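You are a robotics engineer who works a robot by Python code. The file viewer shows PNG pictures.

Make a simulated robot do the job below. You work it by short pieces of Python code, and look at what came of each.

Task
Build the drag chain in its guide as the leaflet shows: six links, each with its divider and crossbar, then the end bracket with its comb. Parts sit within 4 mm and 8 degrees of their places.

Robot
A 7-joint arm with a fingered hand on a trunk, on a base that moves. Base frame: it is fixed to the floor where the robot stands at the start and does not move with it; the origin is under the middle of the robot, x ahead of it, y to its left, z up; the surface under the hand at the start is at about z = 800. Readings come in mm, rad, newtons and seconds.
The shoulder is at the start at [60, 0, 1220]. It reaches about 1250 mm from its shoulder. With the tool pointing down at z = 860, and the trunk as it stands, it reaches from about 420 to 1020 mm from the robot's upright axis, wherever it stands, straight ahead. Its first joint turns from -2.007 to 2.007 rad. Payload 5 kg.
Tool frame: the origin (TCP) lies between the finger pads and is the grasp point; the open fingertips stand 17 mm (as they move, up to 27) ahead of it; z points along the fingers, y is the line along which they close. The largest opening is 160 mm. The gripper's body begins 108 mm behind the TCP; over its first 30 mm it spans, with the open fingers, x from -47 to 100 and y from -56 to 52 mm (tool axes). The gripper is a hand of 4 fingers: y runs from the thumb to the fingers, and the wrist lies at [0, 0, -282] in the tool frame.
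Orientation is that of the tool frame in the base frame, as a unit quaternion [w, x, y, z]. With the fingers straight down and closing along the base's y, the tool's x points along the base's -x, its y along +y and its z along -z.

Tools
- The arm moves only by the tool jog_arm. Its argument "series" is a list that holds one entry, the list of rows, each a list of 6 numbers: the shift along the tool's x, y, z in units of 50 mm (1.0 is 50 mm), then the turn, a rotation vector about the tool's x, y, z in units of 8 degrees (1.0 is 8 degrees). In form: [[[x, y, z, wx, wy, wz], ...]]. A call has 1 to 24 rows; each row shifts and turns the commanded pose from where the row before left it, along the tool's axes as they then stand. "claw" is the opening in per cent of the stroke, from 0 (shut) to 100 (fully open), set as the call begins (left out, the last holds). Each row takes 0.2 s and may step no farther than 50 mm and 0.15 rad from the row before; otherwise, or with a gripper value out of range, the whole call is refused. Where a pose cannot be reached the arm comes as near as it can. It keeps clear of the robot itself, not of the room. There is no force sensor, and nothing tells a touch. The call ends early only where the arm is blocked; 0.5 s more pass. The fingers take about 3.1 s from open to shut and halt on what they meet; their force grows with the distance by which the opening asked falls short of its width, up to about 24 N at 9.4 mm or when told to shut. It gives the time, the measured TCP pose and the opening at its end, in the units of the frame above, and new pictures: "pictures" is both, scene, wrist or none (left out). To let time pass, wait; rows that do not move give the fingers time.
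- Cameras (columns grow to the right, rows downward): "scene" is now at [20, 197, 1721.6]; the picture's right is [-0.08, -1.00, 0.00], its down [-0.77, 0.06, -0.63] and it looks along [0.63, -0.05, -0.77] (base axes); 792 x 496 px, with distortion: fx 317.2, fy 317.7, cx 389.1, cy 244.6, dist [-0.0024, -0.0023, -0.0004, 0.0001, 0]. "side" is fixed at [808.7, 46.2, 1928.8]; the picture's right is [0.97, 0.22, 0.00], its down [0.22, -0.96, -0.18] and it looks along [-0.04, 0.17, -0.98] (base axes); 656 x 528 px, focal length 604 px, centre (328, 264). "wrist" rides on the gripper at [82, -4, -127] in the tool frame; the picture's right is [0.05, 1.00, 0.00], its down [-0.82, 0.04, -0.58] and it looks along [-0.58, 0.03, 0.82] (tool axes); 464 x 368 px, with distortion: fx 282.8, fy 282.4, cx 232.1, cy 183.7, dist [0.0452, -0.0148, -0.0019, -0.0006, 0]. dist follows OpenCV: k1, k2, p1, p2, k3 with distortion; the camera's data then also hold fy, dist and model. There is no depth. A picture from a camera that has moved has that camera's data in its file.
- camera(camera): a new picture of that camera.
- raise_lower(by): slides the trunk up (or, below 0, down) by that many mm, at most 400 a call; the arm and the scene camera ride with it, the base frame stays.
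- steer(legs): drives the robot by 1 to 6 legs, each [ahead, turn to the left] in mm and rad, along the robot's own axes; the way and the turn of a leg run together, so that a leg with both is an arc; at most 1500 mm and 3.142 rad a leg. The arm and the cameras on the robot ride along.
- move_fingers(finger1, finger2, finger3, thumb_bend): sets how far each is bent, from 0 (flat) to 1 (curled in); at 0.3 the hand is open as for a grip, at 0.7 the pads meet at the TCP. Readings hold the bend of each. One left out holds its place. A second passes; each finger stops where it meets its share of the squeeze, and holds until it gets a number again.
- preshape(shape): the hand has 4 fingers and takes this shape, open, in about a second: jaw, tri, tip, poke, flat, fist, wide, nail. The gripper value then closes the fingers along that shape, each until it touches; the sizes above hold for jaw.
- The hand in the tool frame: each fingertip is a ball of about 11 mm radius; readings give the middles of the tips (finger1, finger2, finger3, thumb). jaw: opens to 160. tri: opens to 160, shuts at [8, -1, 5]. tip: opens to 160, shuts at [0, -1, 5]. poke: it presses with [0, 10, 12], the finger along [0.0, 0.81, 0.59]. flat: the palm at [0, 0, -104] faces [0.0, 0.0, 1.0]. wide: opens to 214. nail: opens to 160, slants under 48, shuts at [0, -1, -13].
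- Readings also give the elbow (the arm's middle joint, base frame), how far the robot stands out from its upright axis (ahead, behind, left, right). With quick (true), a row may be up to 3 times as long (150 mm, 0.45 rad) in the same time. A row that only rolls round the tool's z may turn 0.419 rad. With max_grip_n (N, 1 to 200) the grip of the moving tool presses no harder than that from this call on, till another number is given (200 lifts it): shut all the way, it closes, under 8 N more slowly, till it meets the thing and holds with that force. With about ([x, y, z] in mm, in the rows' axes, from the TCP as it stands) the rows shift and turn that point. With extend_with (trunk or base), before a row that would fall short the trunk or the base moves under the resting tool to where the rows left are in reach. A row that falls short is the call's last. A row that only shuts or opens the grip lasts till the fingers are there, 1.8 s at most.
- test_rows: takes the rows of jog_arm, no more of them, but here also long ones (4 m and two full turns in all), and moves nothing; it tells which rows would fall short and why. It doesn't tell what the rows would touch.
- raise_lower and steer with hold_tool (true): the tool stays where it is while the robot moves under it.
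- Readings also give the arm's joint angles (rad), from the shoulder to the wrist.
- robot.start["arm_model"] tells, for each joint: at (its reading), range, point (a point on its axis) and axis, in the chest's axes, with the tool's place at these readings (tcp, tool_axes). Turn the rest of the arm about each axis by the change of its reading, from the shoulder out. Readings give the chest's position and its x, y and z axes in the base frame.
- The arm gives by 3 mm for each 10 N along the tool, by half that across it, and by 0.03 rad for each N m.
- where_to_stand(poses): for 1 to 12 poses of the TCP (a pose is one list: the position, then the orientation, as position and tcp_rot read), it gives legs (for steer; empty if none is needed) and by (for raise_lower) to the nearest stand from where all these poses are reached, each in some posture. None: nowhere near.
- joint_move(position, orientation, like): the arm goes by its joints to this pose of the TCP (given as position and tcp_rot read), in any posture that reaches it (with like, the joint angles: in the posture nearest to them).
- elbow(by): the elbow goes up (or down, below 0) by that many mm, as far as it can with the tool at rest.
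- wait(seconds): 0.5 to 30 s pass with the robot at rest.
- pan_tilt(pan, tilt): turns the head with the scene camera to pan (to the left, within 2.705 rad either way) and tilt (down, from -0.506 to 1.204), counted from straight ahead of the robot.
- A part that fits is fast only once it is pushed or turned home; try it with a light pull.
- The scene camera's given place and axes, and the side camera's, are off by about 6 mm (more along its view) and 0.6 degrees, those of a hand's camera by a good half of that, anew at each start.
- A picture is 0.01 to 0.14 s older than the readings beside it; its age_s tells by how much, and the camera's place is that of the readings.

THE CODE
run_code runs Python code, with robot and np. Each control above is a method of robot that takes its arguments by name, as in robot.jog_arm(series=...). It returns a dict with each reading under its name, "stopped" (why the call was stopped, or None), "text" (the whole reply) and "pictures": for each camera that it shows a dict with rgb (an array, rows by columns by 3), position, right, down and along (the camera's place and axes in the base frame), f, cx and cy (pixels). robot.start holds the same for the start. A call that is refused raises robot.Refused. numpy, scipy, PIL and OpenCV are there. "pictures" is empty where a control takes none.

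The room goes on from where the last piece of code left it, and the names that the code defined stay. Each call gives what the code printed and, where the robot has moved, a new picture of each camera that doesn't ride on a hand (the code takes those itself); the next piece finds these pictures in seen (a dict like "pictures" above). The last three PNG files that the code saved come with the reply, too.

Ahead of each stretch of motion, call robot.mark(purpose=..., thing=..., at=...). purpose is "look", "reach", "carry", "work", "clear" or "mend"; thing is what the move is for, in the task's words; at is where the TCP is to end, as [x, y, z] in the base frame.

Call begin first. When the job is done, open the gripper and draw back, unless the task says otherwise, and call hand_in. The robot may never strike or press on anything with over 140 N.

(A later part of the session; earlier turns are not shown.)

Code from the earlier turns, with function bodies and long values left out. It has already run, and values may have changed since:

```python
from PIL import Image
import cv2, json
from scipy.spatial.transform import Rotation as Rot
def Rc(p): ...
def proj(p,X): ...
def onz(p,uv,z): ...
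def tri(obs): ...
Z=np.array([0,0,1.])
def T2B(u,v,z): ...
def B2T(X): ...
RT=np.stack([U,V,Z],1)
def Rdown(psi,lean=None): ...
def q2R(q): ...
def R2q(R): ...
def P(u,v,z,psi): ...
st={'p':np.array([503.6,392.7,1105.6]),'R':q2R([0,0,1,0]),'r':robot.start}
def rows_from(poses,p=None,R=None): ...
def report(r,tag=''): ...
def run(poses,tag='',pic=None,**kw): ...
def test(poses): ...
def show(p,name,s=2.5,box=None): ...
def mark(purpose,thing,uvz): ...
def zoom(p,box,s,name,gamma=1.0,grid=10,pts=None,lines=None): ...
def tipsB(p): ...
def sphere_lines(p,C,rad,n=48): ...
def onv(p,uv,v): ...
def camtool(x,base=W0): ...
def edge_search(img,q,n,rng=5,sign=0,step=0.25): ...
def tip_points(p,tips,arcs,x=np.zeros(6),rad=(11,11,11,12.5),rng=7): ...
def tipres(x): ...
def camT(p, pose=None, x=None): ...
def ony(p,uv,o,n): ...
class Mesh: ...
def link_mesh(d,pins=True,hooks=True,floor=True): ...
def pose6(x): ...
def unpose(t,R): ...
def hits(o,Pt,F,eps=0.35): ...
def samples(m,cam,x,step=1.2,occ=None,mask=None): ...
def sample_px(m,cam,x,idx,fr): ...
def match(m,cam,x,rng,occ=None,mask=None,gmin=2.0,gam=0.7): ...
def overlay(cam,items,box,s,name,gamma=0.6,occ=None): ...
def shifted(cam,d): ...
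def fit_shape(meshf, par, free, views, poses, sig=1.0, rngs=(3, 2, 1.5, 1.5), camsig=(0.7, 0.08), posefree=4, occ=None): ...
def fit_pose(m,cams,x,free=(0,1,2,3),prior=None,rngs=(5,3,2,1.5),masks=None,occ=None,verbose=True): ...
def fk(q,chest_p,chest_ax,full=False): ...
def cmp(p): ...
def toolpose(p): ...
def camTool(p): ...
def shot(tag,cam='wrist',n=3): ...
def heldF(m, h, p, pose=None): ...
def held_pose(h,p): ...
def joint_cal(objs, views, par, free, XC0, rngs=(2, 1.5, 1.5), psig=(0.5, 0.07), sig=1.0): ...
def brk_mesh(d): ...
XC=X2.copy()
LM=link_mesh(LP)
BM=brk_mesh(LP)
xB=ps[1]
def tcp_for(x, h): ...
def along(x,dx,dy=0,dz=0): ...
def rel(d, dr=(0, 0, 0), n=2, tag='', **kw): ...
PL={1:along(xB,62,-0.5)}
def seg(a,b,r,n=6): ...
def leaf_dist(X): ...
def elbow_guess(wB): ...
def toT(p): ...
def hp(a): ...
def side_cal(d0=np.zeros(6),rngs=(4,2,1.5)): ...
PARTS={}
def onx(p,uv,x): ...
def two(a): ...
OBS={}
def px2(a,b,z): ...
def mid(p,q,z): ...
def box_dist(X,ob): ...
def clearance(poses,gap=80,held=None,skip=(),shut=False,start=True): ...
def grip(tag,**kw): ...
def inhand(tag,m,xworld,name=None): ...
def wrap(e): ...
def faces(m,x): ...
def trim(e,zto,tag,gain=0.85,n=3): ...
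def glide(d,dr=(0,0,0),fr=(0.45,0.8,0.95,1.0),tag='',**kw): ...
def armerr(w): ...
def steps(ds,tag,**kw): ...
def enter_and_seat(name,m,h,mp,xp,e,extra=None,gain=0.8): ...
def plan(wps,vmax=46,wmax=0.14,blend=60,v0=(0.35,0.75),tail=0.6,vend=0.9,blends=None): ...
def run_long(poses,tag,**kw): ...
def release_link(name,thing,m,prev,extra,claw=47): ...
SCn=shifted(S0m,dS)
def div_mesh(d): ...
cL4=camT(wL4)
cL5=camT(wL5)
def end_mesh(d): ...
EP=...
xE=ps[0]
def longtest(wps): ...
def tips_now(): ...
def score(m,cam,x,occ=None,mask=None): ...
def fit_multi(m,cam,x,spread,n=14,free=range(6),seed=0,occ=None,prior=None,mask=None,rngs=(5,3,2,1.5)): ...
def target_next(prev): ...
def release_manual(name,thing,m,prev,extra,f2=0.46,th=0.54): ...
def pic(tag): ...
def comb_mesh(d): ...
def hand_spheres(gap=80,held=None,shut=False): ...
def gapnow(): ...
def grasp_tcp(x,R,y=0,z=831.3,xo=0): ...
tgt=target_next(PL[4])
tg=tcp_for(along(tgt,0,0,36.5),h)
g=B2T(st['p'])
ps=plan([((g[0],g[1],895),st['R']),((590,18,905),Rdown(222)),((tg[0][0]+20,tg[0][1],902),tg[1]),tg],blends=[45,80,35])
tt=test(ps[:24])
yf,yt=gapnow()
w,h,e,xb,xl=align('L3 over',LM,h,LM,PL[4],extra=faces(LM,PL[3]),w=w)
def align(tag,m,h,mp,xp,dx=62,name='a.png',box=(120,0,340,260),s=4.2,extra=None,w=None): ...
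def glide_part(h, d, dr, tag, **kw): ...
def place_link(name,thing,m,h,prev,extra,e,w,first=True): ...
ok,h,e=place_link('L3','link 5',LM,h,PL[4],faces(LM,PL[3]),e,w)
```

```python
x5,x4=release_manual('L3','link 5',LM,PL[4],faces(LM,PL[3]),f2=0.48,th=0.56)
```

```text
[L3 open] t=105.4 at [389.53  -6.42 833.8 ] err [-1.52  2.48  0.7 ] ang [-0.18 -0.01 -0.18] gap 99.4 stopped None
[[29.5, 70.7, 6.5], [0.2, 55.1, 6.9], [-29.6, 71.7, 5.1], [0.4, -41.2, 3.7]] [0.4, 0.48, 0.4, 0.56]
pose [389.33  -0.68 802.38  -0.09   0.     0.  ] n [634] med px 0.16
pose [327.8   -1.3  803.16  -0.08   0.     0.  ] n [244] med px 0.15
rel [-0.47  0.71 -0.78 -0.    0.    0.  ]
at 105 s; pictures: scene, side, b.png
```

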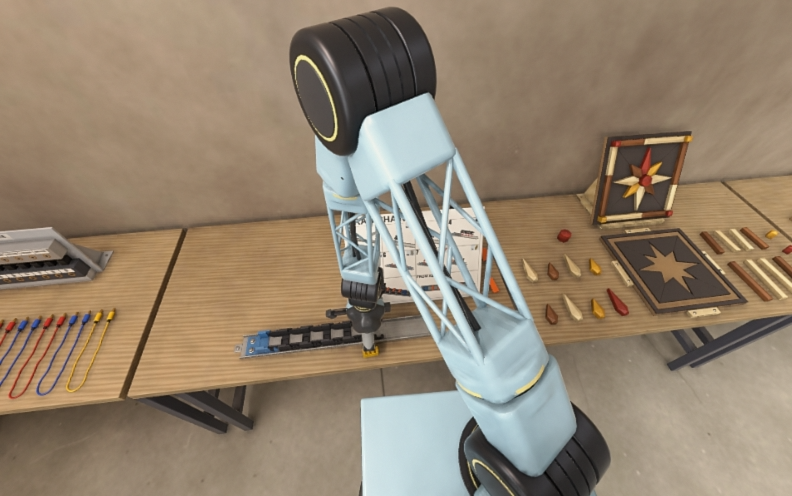

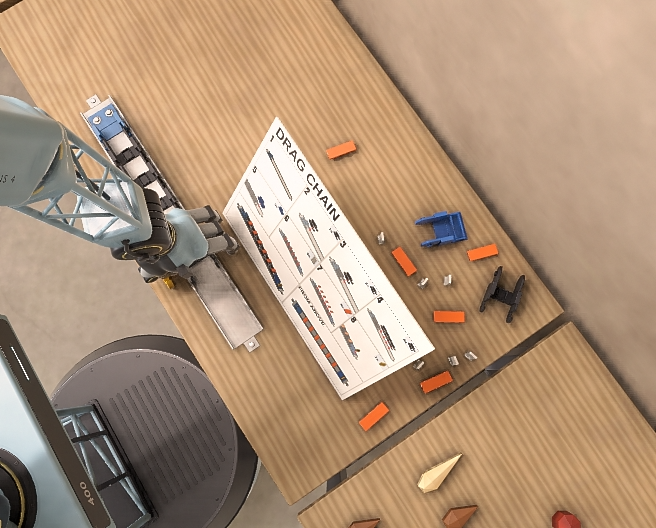

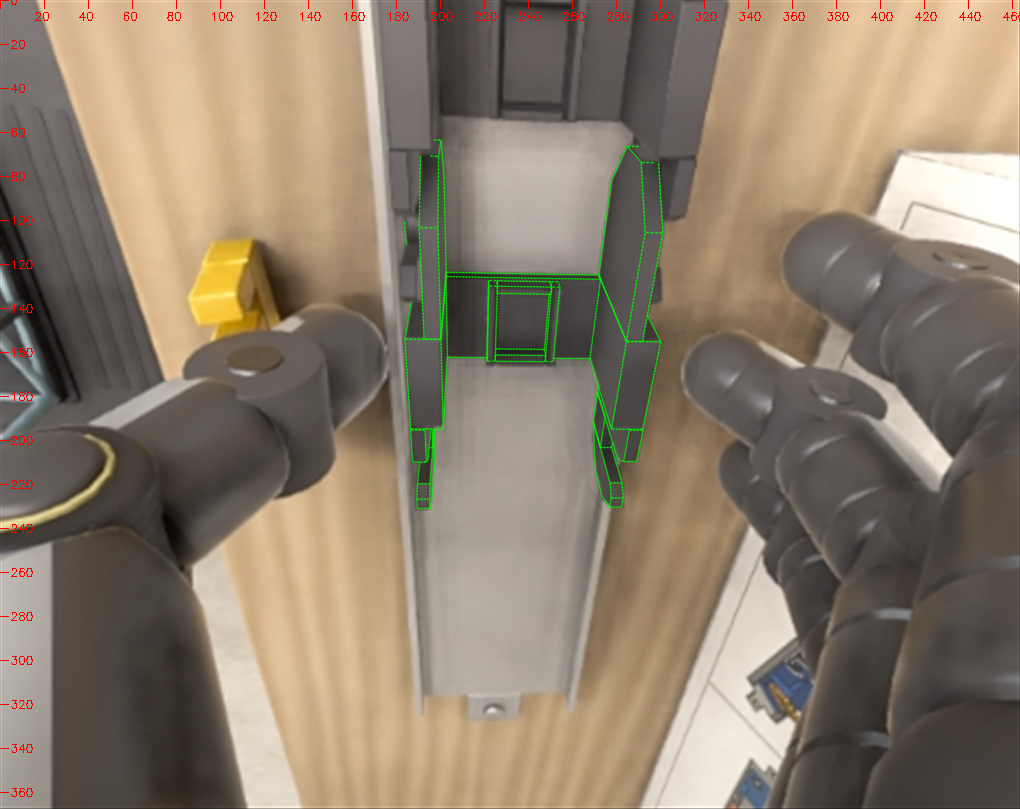

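```python
GP=dict(gi=31,go=33.5,gh=10,gl=281,gf=3)
def guide_mesh(d):
    m=Mesh();g=type('o',(),d)
    for s in(1,-1): m.box(-g.gl,g.gl,s*g.gi,s*g.go,0,g.gh)
    m.box(-g.gl,g.gl,-g.gi,g.gi,0,g.gf,w=0.3);return m.done()
def hand_mask(p,grow=3):
    r=p['r'];ft=r['fingertips'];c=camtool(XC);M=np.zeros(p['rgb'].shape[:2],np.uint8)
    yf,yt=ft[1][1],ft[3][1];gt=2*(-yt-12.5);gf=2*(yf-10.5)
    S=seg(ft[3],(0,-(0.4*gt+24.5),-20),15,6)+seg((0,-(0.4*gt+24.5),-20),(0,-(0.17*gt+55),-58),19,8)+seg((0,-(0.17*gt+55),-58),(0,-50,-100),24,8)
    for k in(0,1,2):
        x,y,z=ft[k];j=(x,0.6*y+36,-17) if y<100 else (x,0.8*y+5,z-22);j2=(x,0.3*y+54,-57)
        S+=seg(ft[k],j,12,6)+seg(j,j2,16,8)+seg(j2,(x,55,-95),18,8)
    for s in S:
        cc=Rc(c)@(s[:3]-c['position'])
        if cc[2]<25 or np.hypot(cc[0],cc[1])>1.5*cc[2]: continue
        q=np.array([l[0] for l in sphere_lines(c,s[:3],s[3],20)]);cv2.fillConvexPoly(M,np.clip(q,-2000,2000).astype(np.int32),1)
    return cv2.dilate(M,np.ones((2*grow+1,2*grow+1),np.uint8))>0
def big_mask(p,items,grow=3,c=None):
    c=c or camT(p);M=np.zeros(p['rgb'].shape[:2],np.uint8)
    for F in items:
        for f in F:
            cc=(f-c['position'])@Rc(c).T
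            if cc[:,2].min()<15 or (np.hypot(cc[:,0],cc[:,1])/cc[:,2]).max()>1.5: continue
            cv2.fillConvexPoly(M,proj(c,f).round().astype(np.int32),1)
    return (cv2.dilate(M,np.ones((2*grow+1,2*grow+1),np.uint8))>0)|hand_mask(p)
PL[5]=np.array([389.9,-0.8,802.9,-0.09,0,0])
views=[]
for tag,n in [('before drive',1),('L1 open',1),('L4 open',3),('L2 open',4),('L3 open',5)]:
    p=pic(tag);views.append((camT(p),0,big_mask(p,[faces(BM,xB)]+[faces(LM,PL[i]) for i in range(1,n+1)])))
xG=np.array([294,-2.6,799.8,0.03,0,0])
GP,ps,dv=fit_shape(guide_mesh,GP,['gi','go','gh','gl'],views,[xG],sig=1,rngs=(2.5,2,1.5));xG=ps[0];GM=guide_mesh(GP);print(GP,xG,dv)
for (c,_,mk),n,tag in zip(views[1:],(1,3,4,5),('L1 open','L4 open','L2 open','L3 open')):
    xg=fit_pose(GM,[c],xG,free=(1,3),masks=[mk],rngs=(2,1.5),verbose=False);xl=fit_pose(LM,[c],PL[n],free=(0,1),rngs=(3,2),verbose=False,occ=faces(LM,along(PL[n],-62)));xl=fit_pose(LM,[c],xl,rngs=(1.5,1.2),verbose=False,occ=faces(LM,along(PL[n],-62)))
    t,R=pose6(xg);print(n,'guide',xg[[1,3]],'link off centre %.2f yaw %.2f'%((R.T@(xl[:3]-t))[1],xl[3]-xg[3]))
overlay(c,[(GM,xg,(0,255,0))],(100,0,364,368),3,'a.png',0.8);
```

```text
code12:50: RuntimeWarning: invalid value encountered in cast
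  qi=np.clip(q.round().astype(int),0,[w-1,h-1]);vis&=~mask[qi[:,1],qi[:,0]]
{'gi': np.float64(31.153541740623186), 'go': np.float64(34.022742134634136), 'gh': np.float64(3.003437656377419), 'gl': np.float64(280.9987308584567), 'gf': 3} [279.69  -2.53 808.82  -0.13   0.     0.  ] [[-10.9    0.24   0.1    0.03   0.05  -0.07]
 [  0.01   0.78  -0.33   0.01   0.09  -0.07]
 [  0.01  -0.17   0.28  -0.01   0.05   0.02]
 [  1.42  -0.22   0.    -0.02   0.02   0.09]
 [ -0.51  -0.41  -0.06  -0.01   0.02   0.07]]
1 guide [-3.05 -0.05] link off centre -0.37 yaw 0.05
3 guide [-2.35 -0.16] link off centre 0.86 yaw 0.51
4 guide [-2.29 -0.22] link off centre 0.83 yaw 0.11
5 guide [-2.06 -0.19] link off centre 1.75 yaw 0.08
at 105 s; pictures: a.png
```

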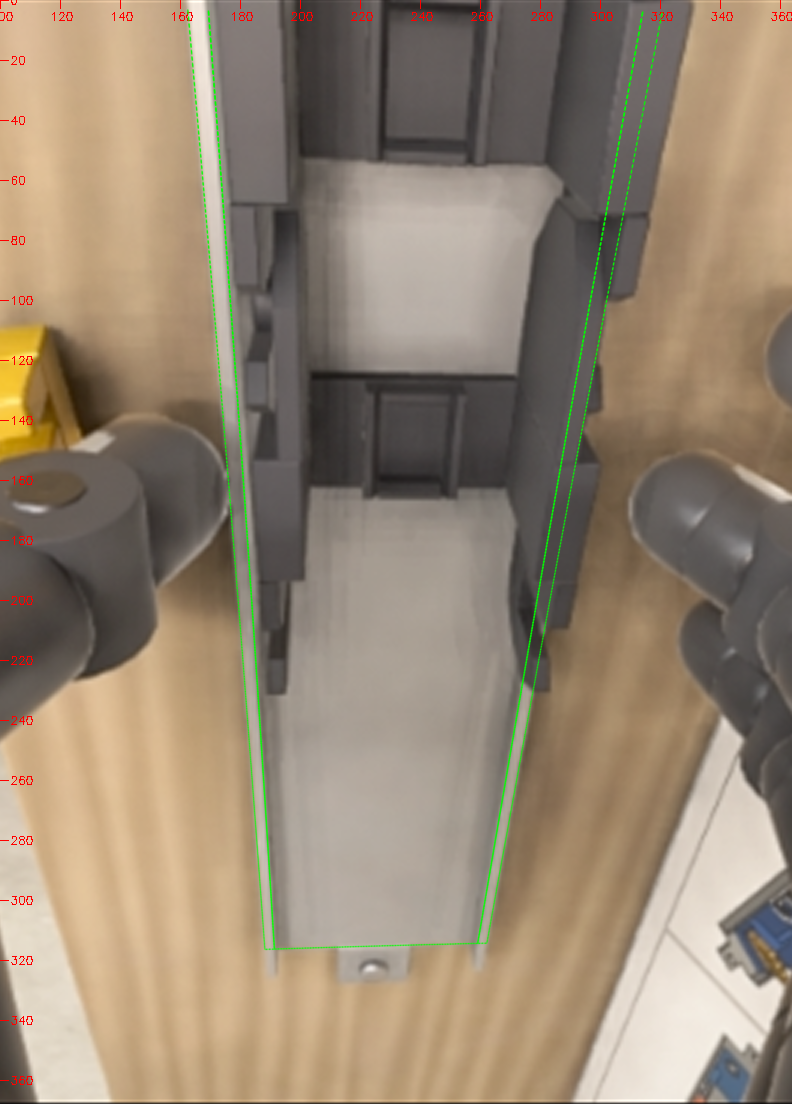

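```python
def Rtool(psi,pitch=0,roll=0):
    # pitch>0 leans the wrist toward tool -x; roll>0 lifts the finger side (+y)
    return Rdown(psi)@Rot.from_rotvec([0,np.radians(pitch),0]).as_matrix()@Rot.from_rotvec([-np.radians(roll),0,0]).as_matrix()
Rt=Rtool(180,12,5);print(RT.T@Rt@[0,0,-282],RT.T@Rt@[0,100,0])
def grasp_at(P,R,tp):
    # TCP (table frame) that puts tool point tp at table point P
    return tuple(np.array(P,float)-RT.T@R@np.array(tp,float))
OBS['chain']=(np.array([231,-2,799.8,0,0,0]),(206,29),39)
x=PARTS['L6'].copy();R_=Rtool(x[3]+180,12);g=grasp_at((x[0],x[1],799.7+26.5),R_,(0,4,6));c0=B2T(st['p']);print(g)
ps=plan([((c0[0],c0[1]+1,930),st['R']),((470,90,1135),Rtool(168,3)),((735,375,1130),Rtool(135,11)),((g[0],g[1],930),R_),(g,R_)],blends=[60,110,110,50])
print(len(ps),clearance(ps,gap=gapnow(),skip=['L6']))
print(test(ps[:24]));print(test(ps[1::2]+ps[-1:]))
```

```text
[ 58.41 -24.58 274.79] [ 1.81 99.62  8.53]
(np.float64(769.843326434451), np.float64(433.8157235633317), np.float64(832.0688856044029))
27 {'leaflet': (25.7, 0, [-30.0, 72.0, 7.0]), 'wall': (14.4, 23, [30.0, 78.0, -17.0]), 'table': (8.0, 27, [-30.0, 72.0, 7.0]), 'forearm': (69.3, 27, None), 'chain': (5.7, 1, [0.0, -41.0, 4.0]), 'comb': (1.7, 0, [0.0, -45.0, -12.0])}
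every row is in reach
fingertips at the last pose, as now bent (base frame): [[1162.0, 273.0, 841.0], [1142.0, 247.0, 834.0], [1153.0, 215.0, 828.0], [1047.0, 263.0, 837.0]]
every row is in reach
fingertips at the last pose, as now bent (base frame): [[1162.0, 273.0, 832.0], [1142.0, 247.0, 825.0], [1153.0, 215.0, 820.0], [1047.0, 263.0, 828.0]]
at 105 s; pictures: scene, side
```

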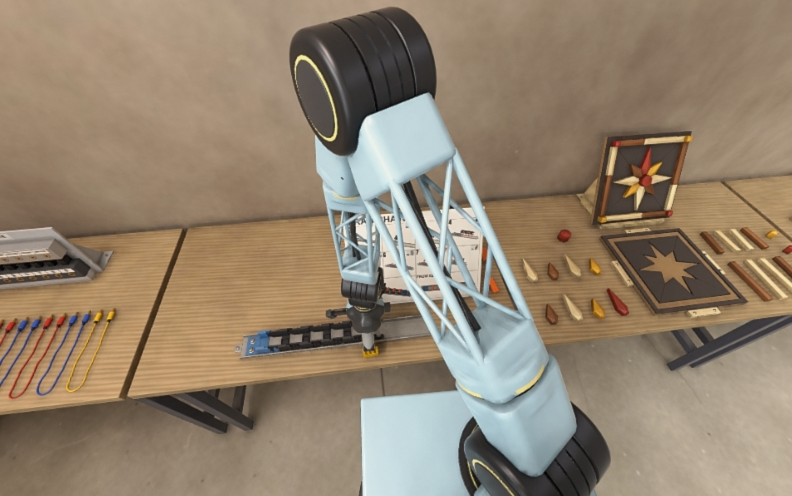

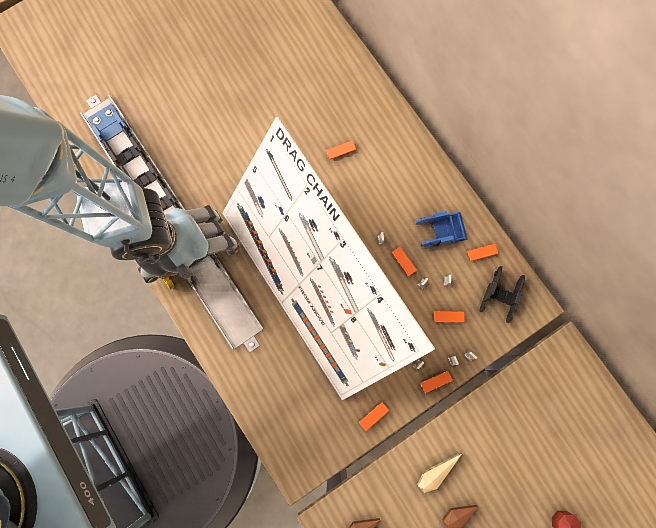

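```python
ps=plan([((c0[0],c0[1]+1.5,930),st['R']),((470,90,1135),Rtool(168,3)),((735,375,1130),Rtool(135,11)),((g[0],g[1],950),R_),((g[0],g[1],880),R_)],blends=[50,110,110,50],v0=(0.2,0.5,0.85),tail=0)
print(len(ps),clearance(ps,gap=gapnow(),skip=['L6']))
mark('reach','link 6',g)
r=run_long(ps,'L6 hover');print(r['joint angles'],B2T(r['elbow']))
w=shot('L6 hover');print(armerr(w));c=camT(w);xf=fit_pose(LM,[c],x,masks=[hand_mask(w)]);print('vs side',xf-x)
overlay(c,[(LM,xf,(0,255,0))],(0,0,464,368),2.4,'a.png',0.8);wL6=w
```

```text
23 {'leaflet': (25.7, 0, [-30.0, 72.0, 7.0]), 'wall': (14.4, 22, [30.0, 78.0, -17.0]), 'table': (13.9, 0, [0.0, -41.0, 4.0]), 'forearm': (103.7, 23, None), 'chain': (5.7, 1, [0.0, -41.0, 4.0]), 'comb': (1.7, 0, [0.0, -45.0, -12.0])}
[L6 hover] t=110.5 at [767.3  435.63 879.6 ] err [-2.54  1.82 -0.4 ] ang [0.02 0.07 0.09] gap 99.8 stopped None
[-0.119, 1.084, -0.565, 1.363, 0.93, 0.836, 0.14] [ 588.37   74.47 1421.2 ]
[-2.05  1.26 -0.79]
pose [772.38 434.93 798.61 -56.64   0.     0.  ] n [922] med px 0.17
vs side [-0.11 -2.13 -1.19 -0.06  0.    0.  ]
at 111 s; pictures: scene, side, a.png
```

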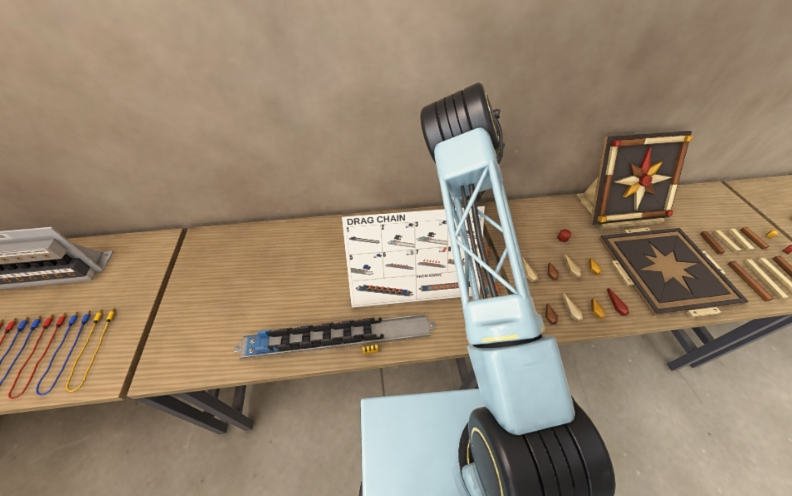

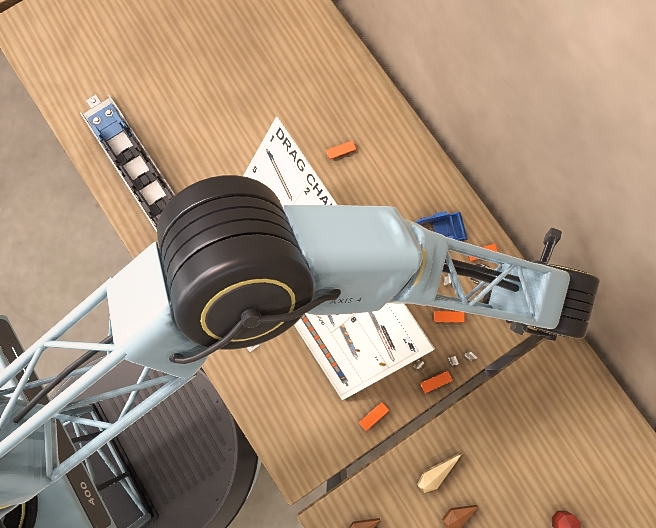

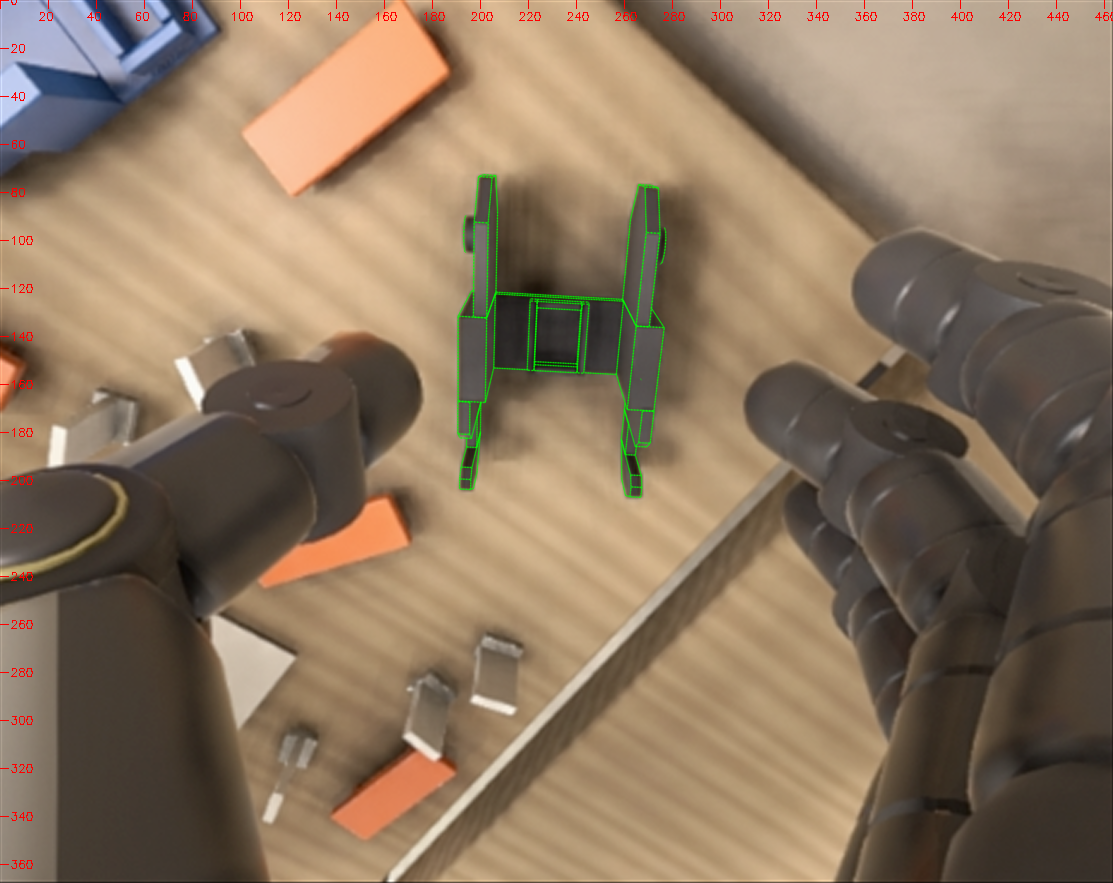

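```python
R_=Rtool(xf[3]+180,12);g=grasp_at((xf[0],xf[1],799.3+27.5),R_,(0,4,7))
r=run(plan([(g,R_)],vmax=22,v0=(0.6,)),'L6 down')
w=shot('L6 at');c=camT(w);xf=fit_pose(LM,[c],xf,masks=[hand_mask(w)]);t,R=toolpose(w);d=R.T@(T2B(*xf[:3])+Z*27-t);print('grip point in tool',d,armerr(w));wL6b=w
if abs(d[0])<4 and abs(d[1]-4)<3:
    r=robot.move_fingers(finger2=0.7,thumb_bend=0.59);report(r,'L6 grip');print(r['fingertips'],r['bend'])
    w=shot('L6 grip');t,R=toolpose(w);Rt=RT.T@R;h0=unpose(Rt.T@(xf[:3]-B2T(t)),Rt.T@pose6(xf)[1])
    h=fit_multi(LM,camTool(w),h0,[1,1.5,1,0.7,0.7,1.2],n=8);overlay(camTool(w),[(LM,h,(0,255,0))],(0,0,464,368),2.2,'a.png',0.7);print(held_pose(h,w))
    del OBS['L6']
    tgt=along(PL[5],31);tgt[3]=-0.7;tgt=along(tgt,31);tg=tcp_for(along(tgt,0,0,37),h);print(tgt,tg[0]);g=B2T(st['p'])
    ps=plan([((g[0],g[1],930),R_),((735,385,1145),Rtool(130,12)),((500,90,1145),Rtool(172,12)),((tg[0][0],tg[0][1],950),tg[1]),tg],blends=[50,110,110,50],vmax=49,v0=(0.4,0.8),vend=1.5)
    print(len(ps),clearance(ps,gap=gapnow(),held=True),test(ps[1::2]+ps[-1:]))
    print(clearance([(T2B(*(tg[0]-[0,0,37])),tg[1])],gap=(55,-42),start=False))
```

```text
[L6 down] t=112.4 at [768.15 433.13 833.6 ] err [-1.7   1.62 -0.05] ang [0.13 0.04 0.22] gap 99.8 stopped None
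pose [773.55 435.76 799.26 -56.59   0.     0.  ] n [930] med px 0.17
grip point in tool [-2.47  5.62  7.35] [-1.46  1.87  0.31]
[L6 grip] t=113.7 at [767.7  432.43 836.1 ] err [-2.14  0.92  2.45] ang [0.13 0.04 0.22] gap 94.7 stopped None
[[29.5, 70.7, 6.5], [0.2, 39.1, 10.1], [-29.6, 71.7, 5.1], [0.7, -34.8, 3.4]] [0.4, 0.55, 0.4, 0.58]
best [  -8.02    3.09   34.41 -180.15   12.66  178.9 ] score 5.58
[771.58 434.48 799.55 -56.31  -0.57  -0.96]
[451.9   -1.23 802.9   -0.7    0.     0.  ] [451.56  -4.97 875.17]
24 {'leaflet': (38.9, 24, [-30.0, 72.0, 7.0]), 'wall': (16.8, 0, [30.0, 78.0, -17.0]), 'table': (-4.7, 0, [-32.0, -10.0, 15.0]), 'forearm': (69.2, 0, None), 'chain': (7.3, 24, [0.0, -10.0, 15.0])} every row is in reach
fingertips at the last pose, as now bent (base frame): [[582.0, 224.0, 878.0], [581.0, 183.0, 867.0], [625.0, 185.0, 865.0], [530.0, 128.0, 871.0]]
{'leaflet': (20.6, 0, [-30.0, 72.0, 7.0]), 'table': (15.1, 0, [-30.0, 72.0, 7.0]), 'forearm': (183.1, 0, None), 'chain': (7.6, 0, [0.0, -42.0, 4.0])}
at 114 s; pictures: scene, side, a.png
```

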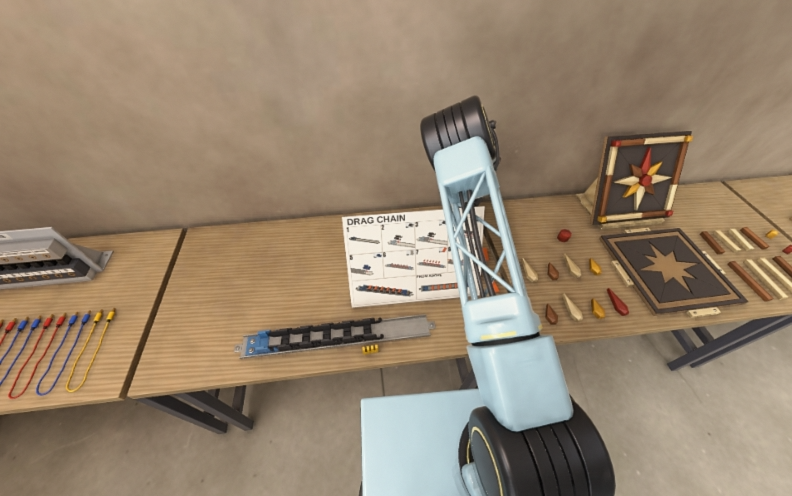

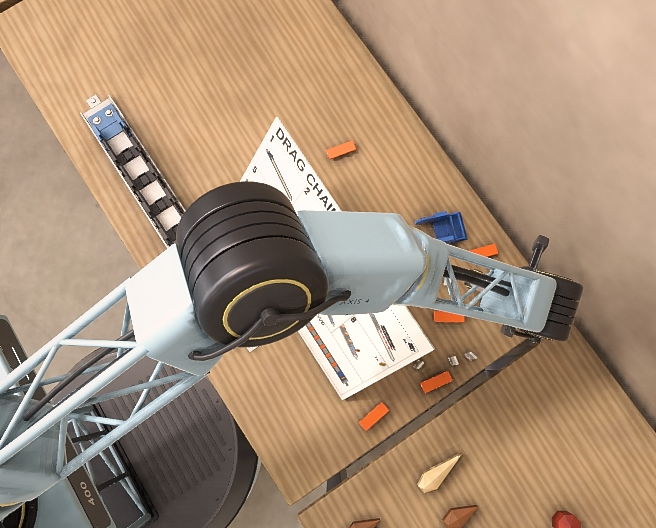

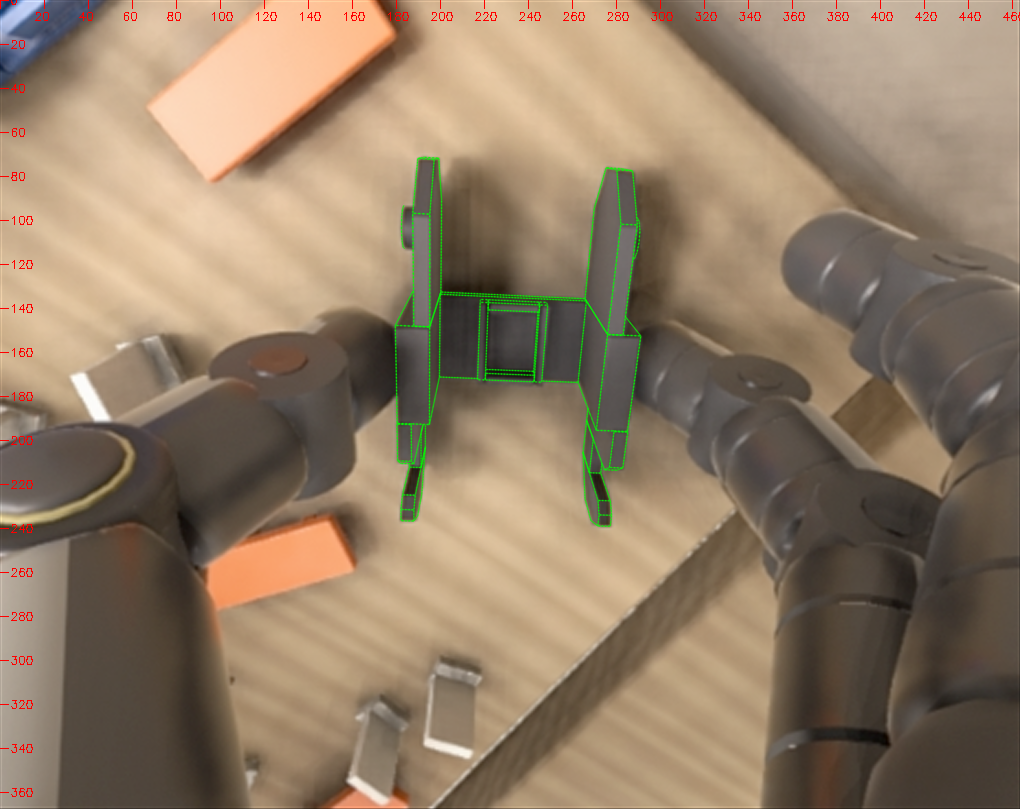

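```python
hp_=h+np.array([0,1.3,0,0,0,-1.2]);tg=tcp_for(along(tgt,0,0,38),hp_)
ps=plan([((g[0],g[1],930),R_),((735,385,1145),Rtool(130,12)),((500,90,1145),Rtool(172,12)),((tg[0][0],tg[0][1],950),tg[1]),tg],blends=[50,110,110,50],vmax=49,v0=(0.4,0.8),vend=1.5)
print(len(ps),clearance(ps,gap=gapnow(),held=True))
mark('carry','link 6',tg[0]-[0,0,38])
r=run_long(ps,'L6 carry');print(r['joint angles'],r['fingertips'])
w,h,e,xb,xl=align('L6 over',LM,hp_,LM,PL[5],extra=faces(LM,PL[4]));print(armerr(w))
overlay(camTool(w),[(LM,h,(0,255,0))],(120,0,340,260),4.2,'b.png',0.7);
```

```text
24 {'leaflet': (41.6, 24, [-30.0, 72.0, 7.0]), 'wall': (16.8, 0, [30.0, 78.0, -17.0]), 'table': (-4.7, 0, [-32.0, -10.0, 15.0]), 'forearm': (69.2, 0, None), 'chain': (7.8, 24, [0.0, -10.0, 15.0])}
[L6 carry] t=119.1 at [448.47  -6.35 877.8 ] err [-3.06  0.66  1.77] ang [0.04 0.03 0.07] gap 91.9 stopped None
[-0.326, 0.59, -0.051, 2.508, 1.791, 0.237, -1.531] [[29.5, 70.7, 6.5], [-0.3, 40.7, 9.9], [-29.6, 71.7, 5.1], [0.4, -31.9, 2.6]]
best [  -7.65    4.83   34.08 -180.62   12.92  176.25] score 6.17
in hand [  -7.65    4.83   34.08 -180.62   12.92  176.25] 766 1272
prev [389.19   0.24 803.47  -0.08   0.     0.  ] part - place [-1.75 -0.67 39.04 -0.28 -0.33 -1.35]
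[-2.22  0.29  1.19]
at 119 s; pictures: scene, side, a.png, b.png
```

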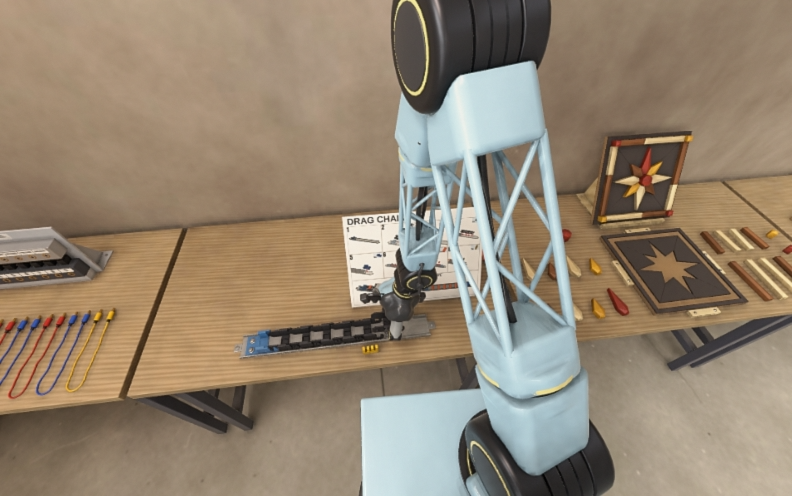

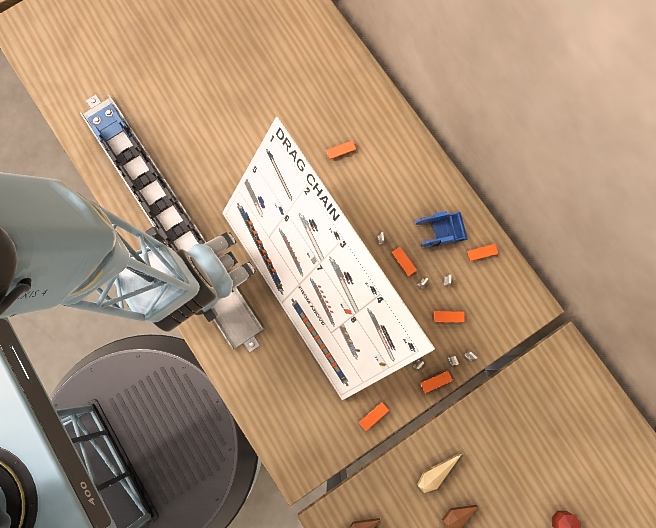

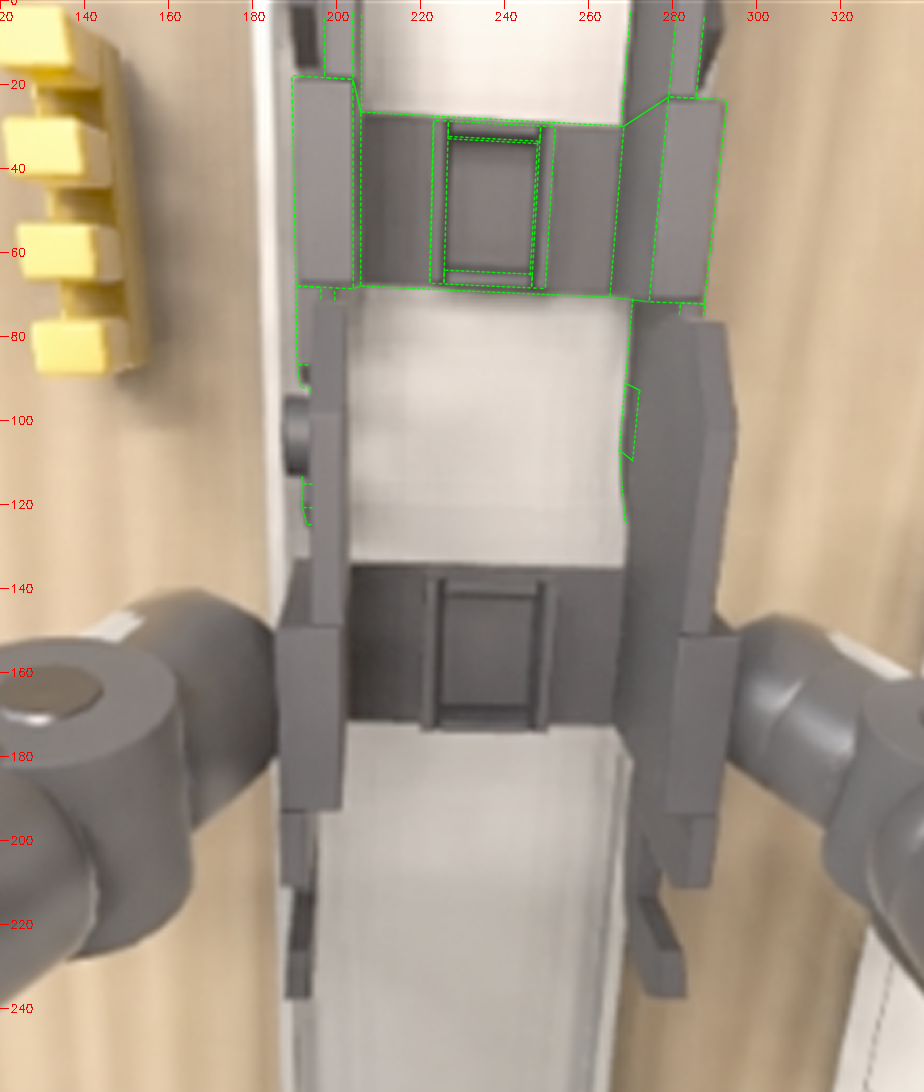

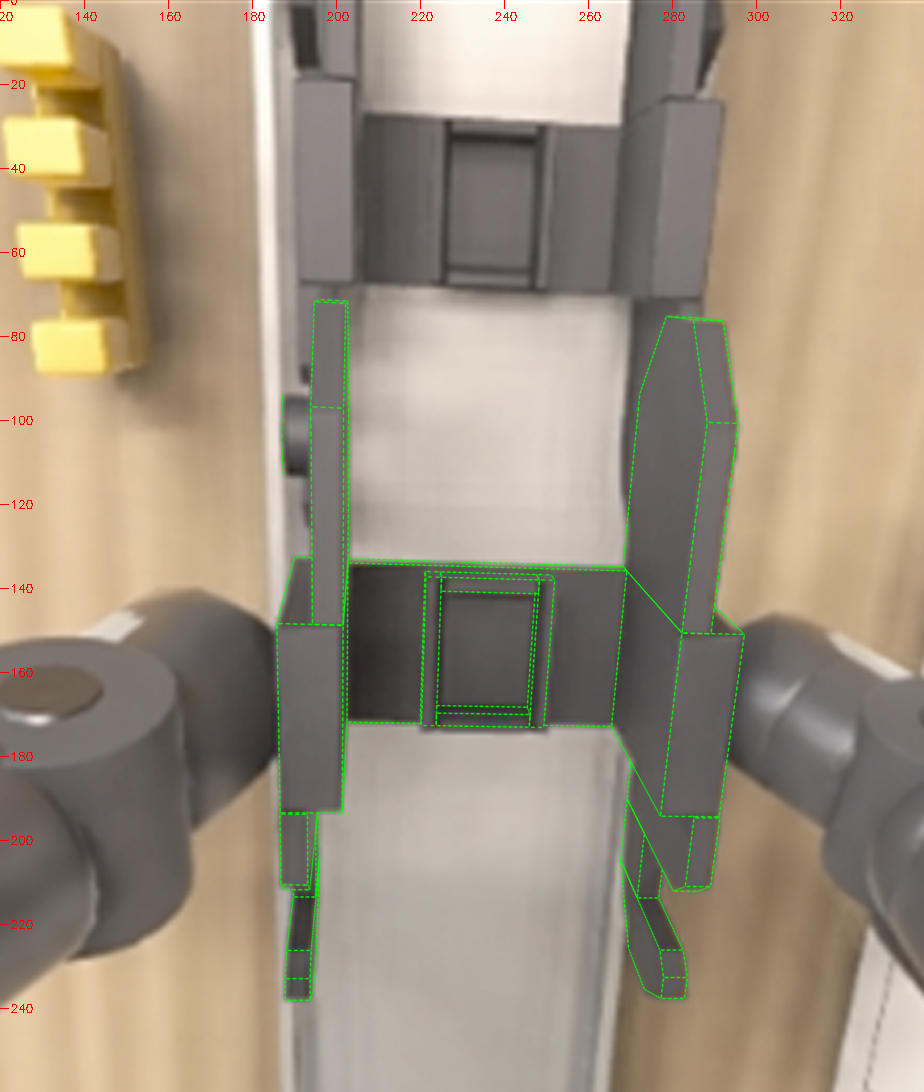

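```python
def enter_and_seat(name,m,h,mp,xp,e,extra=None,gain=0.8):
    yp=e[1]-31*np.radians(e[3]);du,dv=-e[0]*gain,-yp*gain;z0=e[2]
    zs=[z0-0.6,min(31.5,z0-2),29,26,23]
    r=steps([(du,dv,z-z0) for z in zs],name+' enter')
    w,h2,e2,xb,xl=align(name+' enter',m,h,mp,xp,extra=extra);dh=wrap(h2-h)
    if e2[2]>25.5 or np.abs(dh[3:]).max()>1.5 or abs(e2[1])>1.4: print('NOT IN',dh);return False,h2,e2
    c=camT(w);mk=big_mask(w,[faces(LM,PL[i]) for i in PL]+[heldF(m,h2,w)]);xg=fit_pose(GM,[c],xG,free=(1,),masks=[mk],rngs=(3,2,1.5),verbose=False)
    off=(pose6(xg)[1].T@(xl[:3]-xg[:3]))[1];dv=float(np.clip(-off+np.sign(off)*0.3,-1.8,1.8)) if abs(off)>0.6 else 0;print('off centre',off,'ease by',dv)
    du=-e2[0]*gain;z0=e2[2]
    r=steps([(du,dv*f,z-z0) for z,f in zip([19,14.5,10,6,3,0.5,-1.5,-2.5],[0.2,0.5,0.8,1,1,1,1,1])],name+' seat')
    xq=np.array(xp,float);xq[1]=xb[1]+dv*0.6
    w,h3,e3,xb,xl=align(name+' seat',m,h2,mp,xq,extra=extra)
    return (abs(e3[2])<1.4 and np.abs(e3[3:]).max()<2.5),h3,e3
xG=np.array([294,-2.5,799.8,-0.1,0,0]);GP.update(gi=31,go=34,gh=12);GM=guide_mesh(GP);PL[5][1]=-0.3
ok,h,e=place_link('L6','link 6',LM,h,PL[5],faces(LM,PL[4]),e,w);print(ok,st['r']['fingertips'],st['r']['joint angles'])
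```

```text
[L6 trim] t=120.1 at [449.55  -7.94 870.5 ] err [-2.56 -0.53 -0.09] ang [ 0.16  0.23 -0.01] gap 91.9 stopped None
best [  -7.68    4.78   34.04 -180.56   13.02  176.22] score 5.84
in hand [  -7.68    4.78   34.04 -180.56   13.02  176.22] 741 1273
prev [388.93   0.15 802.71   0.07   0.     0.  ] part - place [-1.29 -0.24 33.09 -0.4  -0.14  0.42]
arm [-2.45  0.15 -0.33]
[L6 enter] t=121.5 at [449.57  -7.23 860.  ] err [-3.57  0.16 -0.51] ang [ 0.16  0.23 -0.01] gap 91.9 stopped None
best [  -7.71    4.79   34.12 -180.46   14.01  176.09] score 5.58
in hand [  -7.71    4.79   34.12 -180.46   14.01  176.09] 726 1273
prev [389.47  -0.45 802.68   0.08   0.     0.  ] part - place [-1.62  0.7  22.79 -0.61 -1.13  0.2 ]
off centre 2.6450471783783347 ease by -1.8
[L6 seat] t=123.3 at [454.26  -9.   836.6 ] err [-0.19  0.19  1.38] ang [ 0.05  0.19 -0.  ] gap 91.4 stopped None
best [  -7.9     4.88   33.69 -180.67   13.04  175.63] score 5.66
in hand [  -7.9     4.88   33.69 -180.67   13.04  175.63] 740 1275
prev [390.9   -1.58 802.91   0.04   0.     0.  ] part - place [ 0.96 -0.45 -0.88 -0.25 -0.22 -0.24]
True [[29.5, 70.7, 6.5], [-0.3, 41.7, 9.5], [-29.6, 71.7, 5.1], [0.0, -32.1, 2.9]] [-0.482, 0.716, -0.218, 2.512, 2.108, 0.396, -1.833]
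at 123 s; pictures: scene, side, a.png
```

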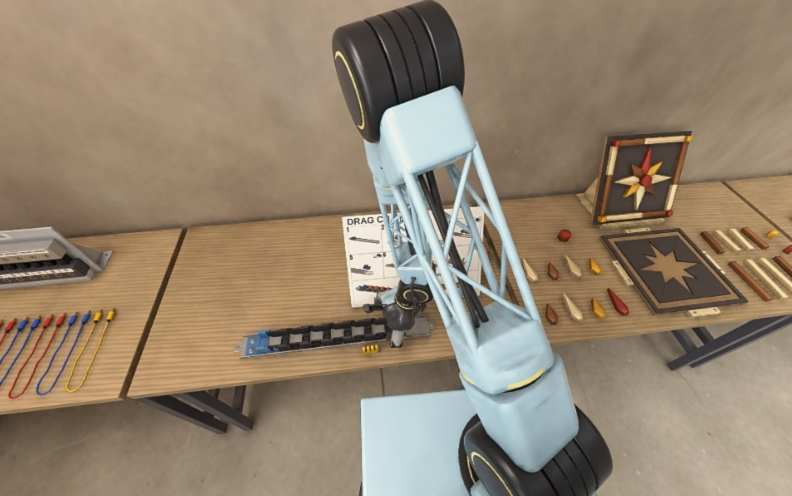

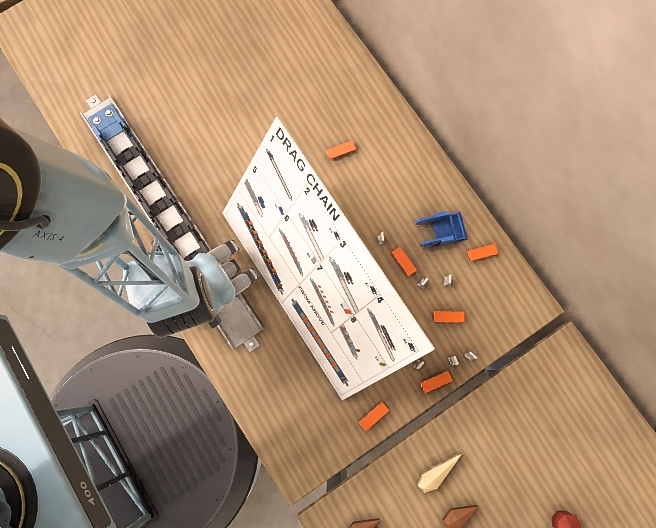

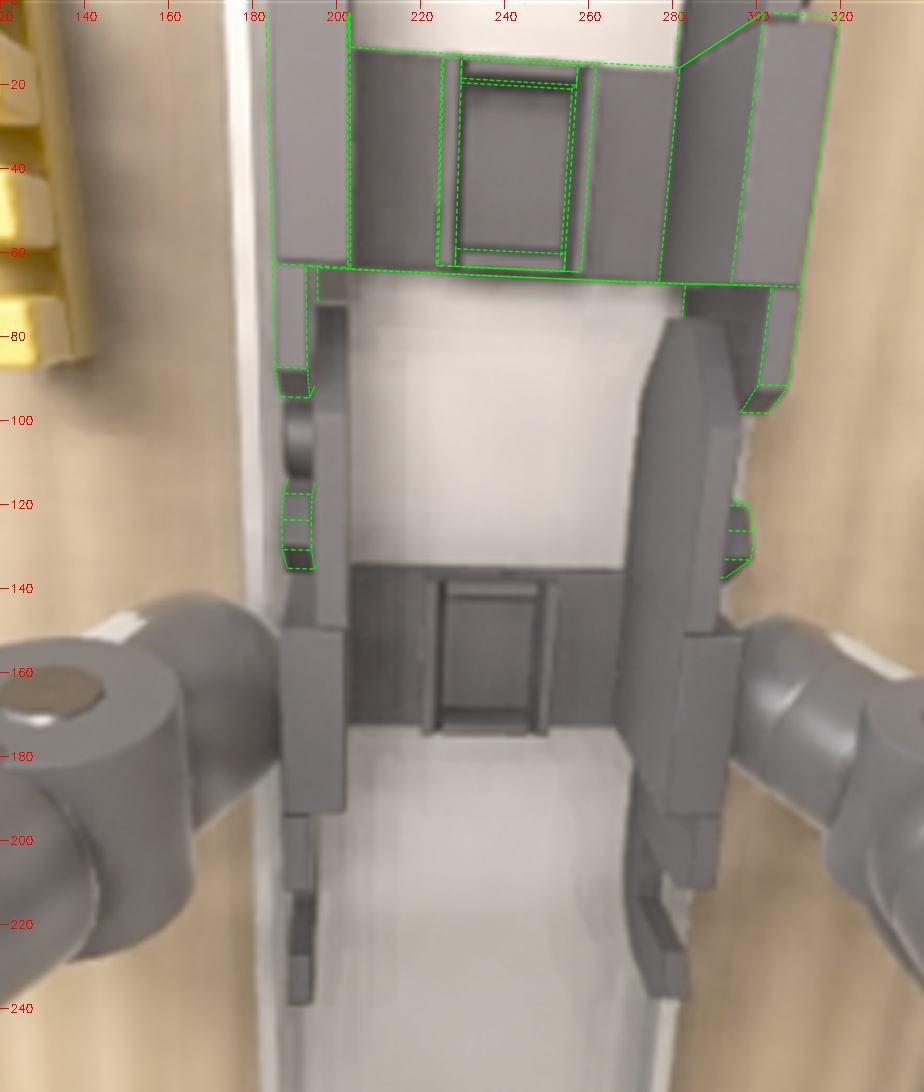

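```python
PL[5]=np.array([390.9,-1.6,802.9,0.0,0,0])
x6,x5=release_manual('L6','link 6',LM,PL[5],faces(LM,PL[4]),f2=0.48,th=0.55)
PL[6]=np.array([x6[0],x6[1],802.9,x6[3],0,0]);PL[5][:2]=x5[:2]
OBS['chain']=(np.array([262,-2,799.8,0,0,0]),(238,29),39)
EP.update(q0=21.5,q1=40,ex=43,qt=2.5,qy=26.3,qys=3.0,qz=12.3,qzs=12.6)
cL6=camT(wL6);EP,ps,dv=fit_shape(end_mesh,EP,['ex','q0','q1','qt','qy','qys','qz','qzs'],[(cL4,0,None),(cL5,0,None),(SCn,0,None),(cL6,0,None),(camT(pic('L5 grip')),0,None)],[xE],sig=1,rngs=(3,2,1.5));xE=ps[0];EM=end_mesh(EP)
print({k:round(float(EP[k]),2) for k in ['ex','q0','q1','qt','qy','qys','qz','qzs']},xE,dv)
i1=overlay(shifted(cL5,dv[1]),[(EM,xE,(0,255,0))],(0,0,130,145),5.5,None,0.8);i2=overlay(shifted(cL4,dv[0]),[(EM,xE,(0,255,0))],(235,240,365,385),5.5,None,0.6)
Image.fromarray(np.hstack([i1,i2])).save('a.png')
x=xE.copy();R_=Rtool(x[3]+180,4);g=grasp_at((x[0],x[1],799.7+26),R_,(0,4,7));c0=B2T(st['p']);print(g)
ps=plan([((c0[0],c0[1]+1.5,930),st['R']),((500,95,1135),Rtool(200,6)),((590,375,1130),Rtool(235,4)),((g[0],g[1],950),R_),((g[0],g[1],875),R_)],blends=[50,110,110,50],v0=(0.3,0.7),tail=0)
print(len(ps),clearance(ps,gap=gapnow(),skip=['E']),test(ps[:24]));print(clearance([(T2B(*g),R_)],gap=gapnow(),skip=['E'],start=False))
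```

```text
[L6 open] t=124.5 at [454.62  -8.8  836.2 ] err [0.17 0.39 0.98] ang [ 0.16  0.23 -0.01] gap 102.3 stopped None
[[29.5, 70.7, 6.5], [-0.4, 53.8, 6.9], [-29.6, 71.7, 5.1], [-0.3, -43.6, 4.3]] [0.4, 0.48, 0.4, 0.54]
pose [454.02  -1.8  802.38  -0.21   0.     0.  ] n [725] med px 0.16
pose [391.19  -1.22 802.72  -0.36   0.     0.  ] n [422] med px 0.16
rel [ 0.83 -0.2  -0.33  0.15  0.    0.  ]
{'ex': 44.59, 'q0': 21.78, 'q1': 40.66, 'qt': 2.91, 'qy': 26.53, 'qys': 3.06, 'qz': 11.64, 'qzs': 12.04} [607.56 415.34 798.19  68.12   0.     0.  ] [[-2.23 -1.12 -0.22  0.05  0.08 -0.02]
 [ 0.44 -0.19  0.31  0.04  0.42 -0.01]
 [-0.15  0.11  0.02 -0.08  0.02 -0.02]
 [-0.26  0.92  4.55 -0.    0.02  0.22]
 [ 0.53  0.08 -0.36 -0.06  0.37 -0.04]]
(np.float64(611.4506375178412), np.float64(414.3066786831937), np.float64(832.6829483518188))
20 {'leaflet': (24.1, 0, [-30.0, 72.0, 7.0]), 'table': (15.3, 0, [0.0, -44.0, 4.0]), 'forearm': (124.9, 20, None), 'chain': (6.9, 0, [0.0, 54.0, 6.0])} every row is in reach
fingertips at the last pose, as now bent (base frame): [[902.0, 400.0, 872.0], [936.0, 398.0, 869.0], [956.0, 426.0, 868.0], [977.0, 309.0, 871.0]]
{'leaflet': (114.5, 0, [84.0, -4.0, -135.0]), 'table': (12.6, 0, [-30.0, 72.0, 7.0]), 'forearm': (95.4, 0, None)}
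at 125 s; pictures: scene, side, b.png, a.png
```

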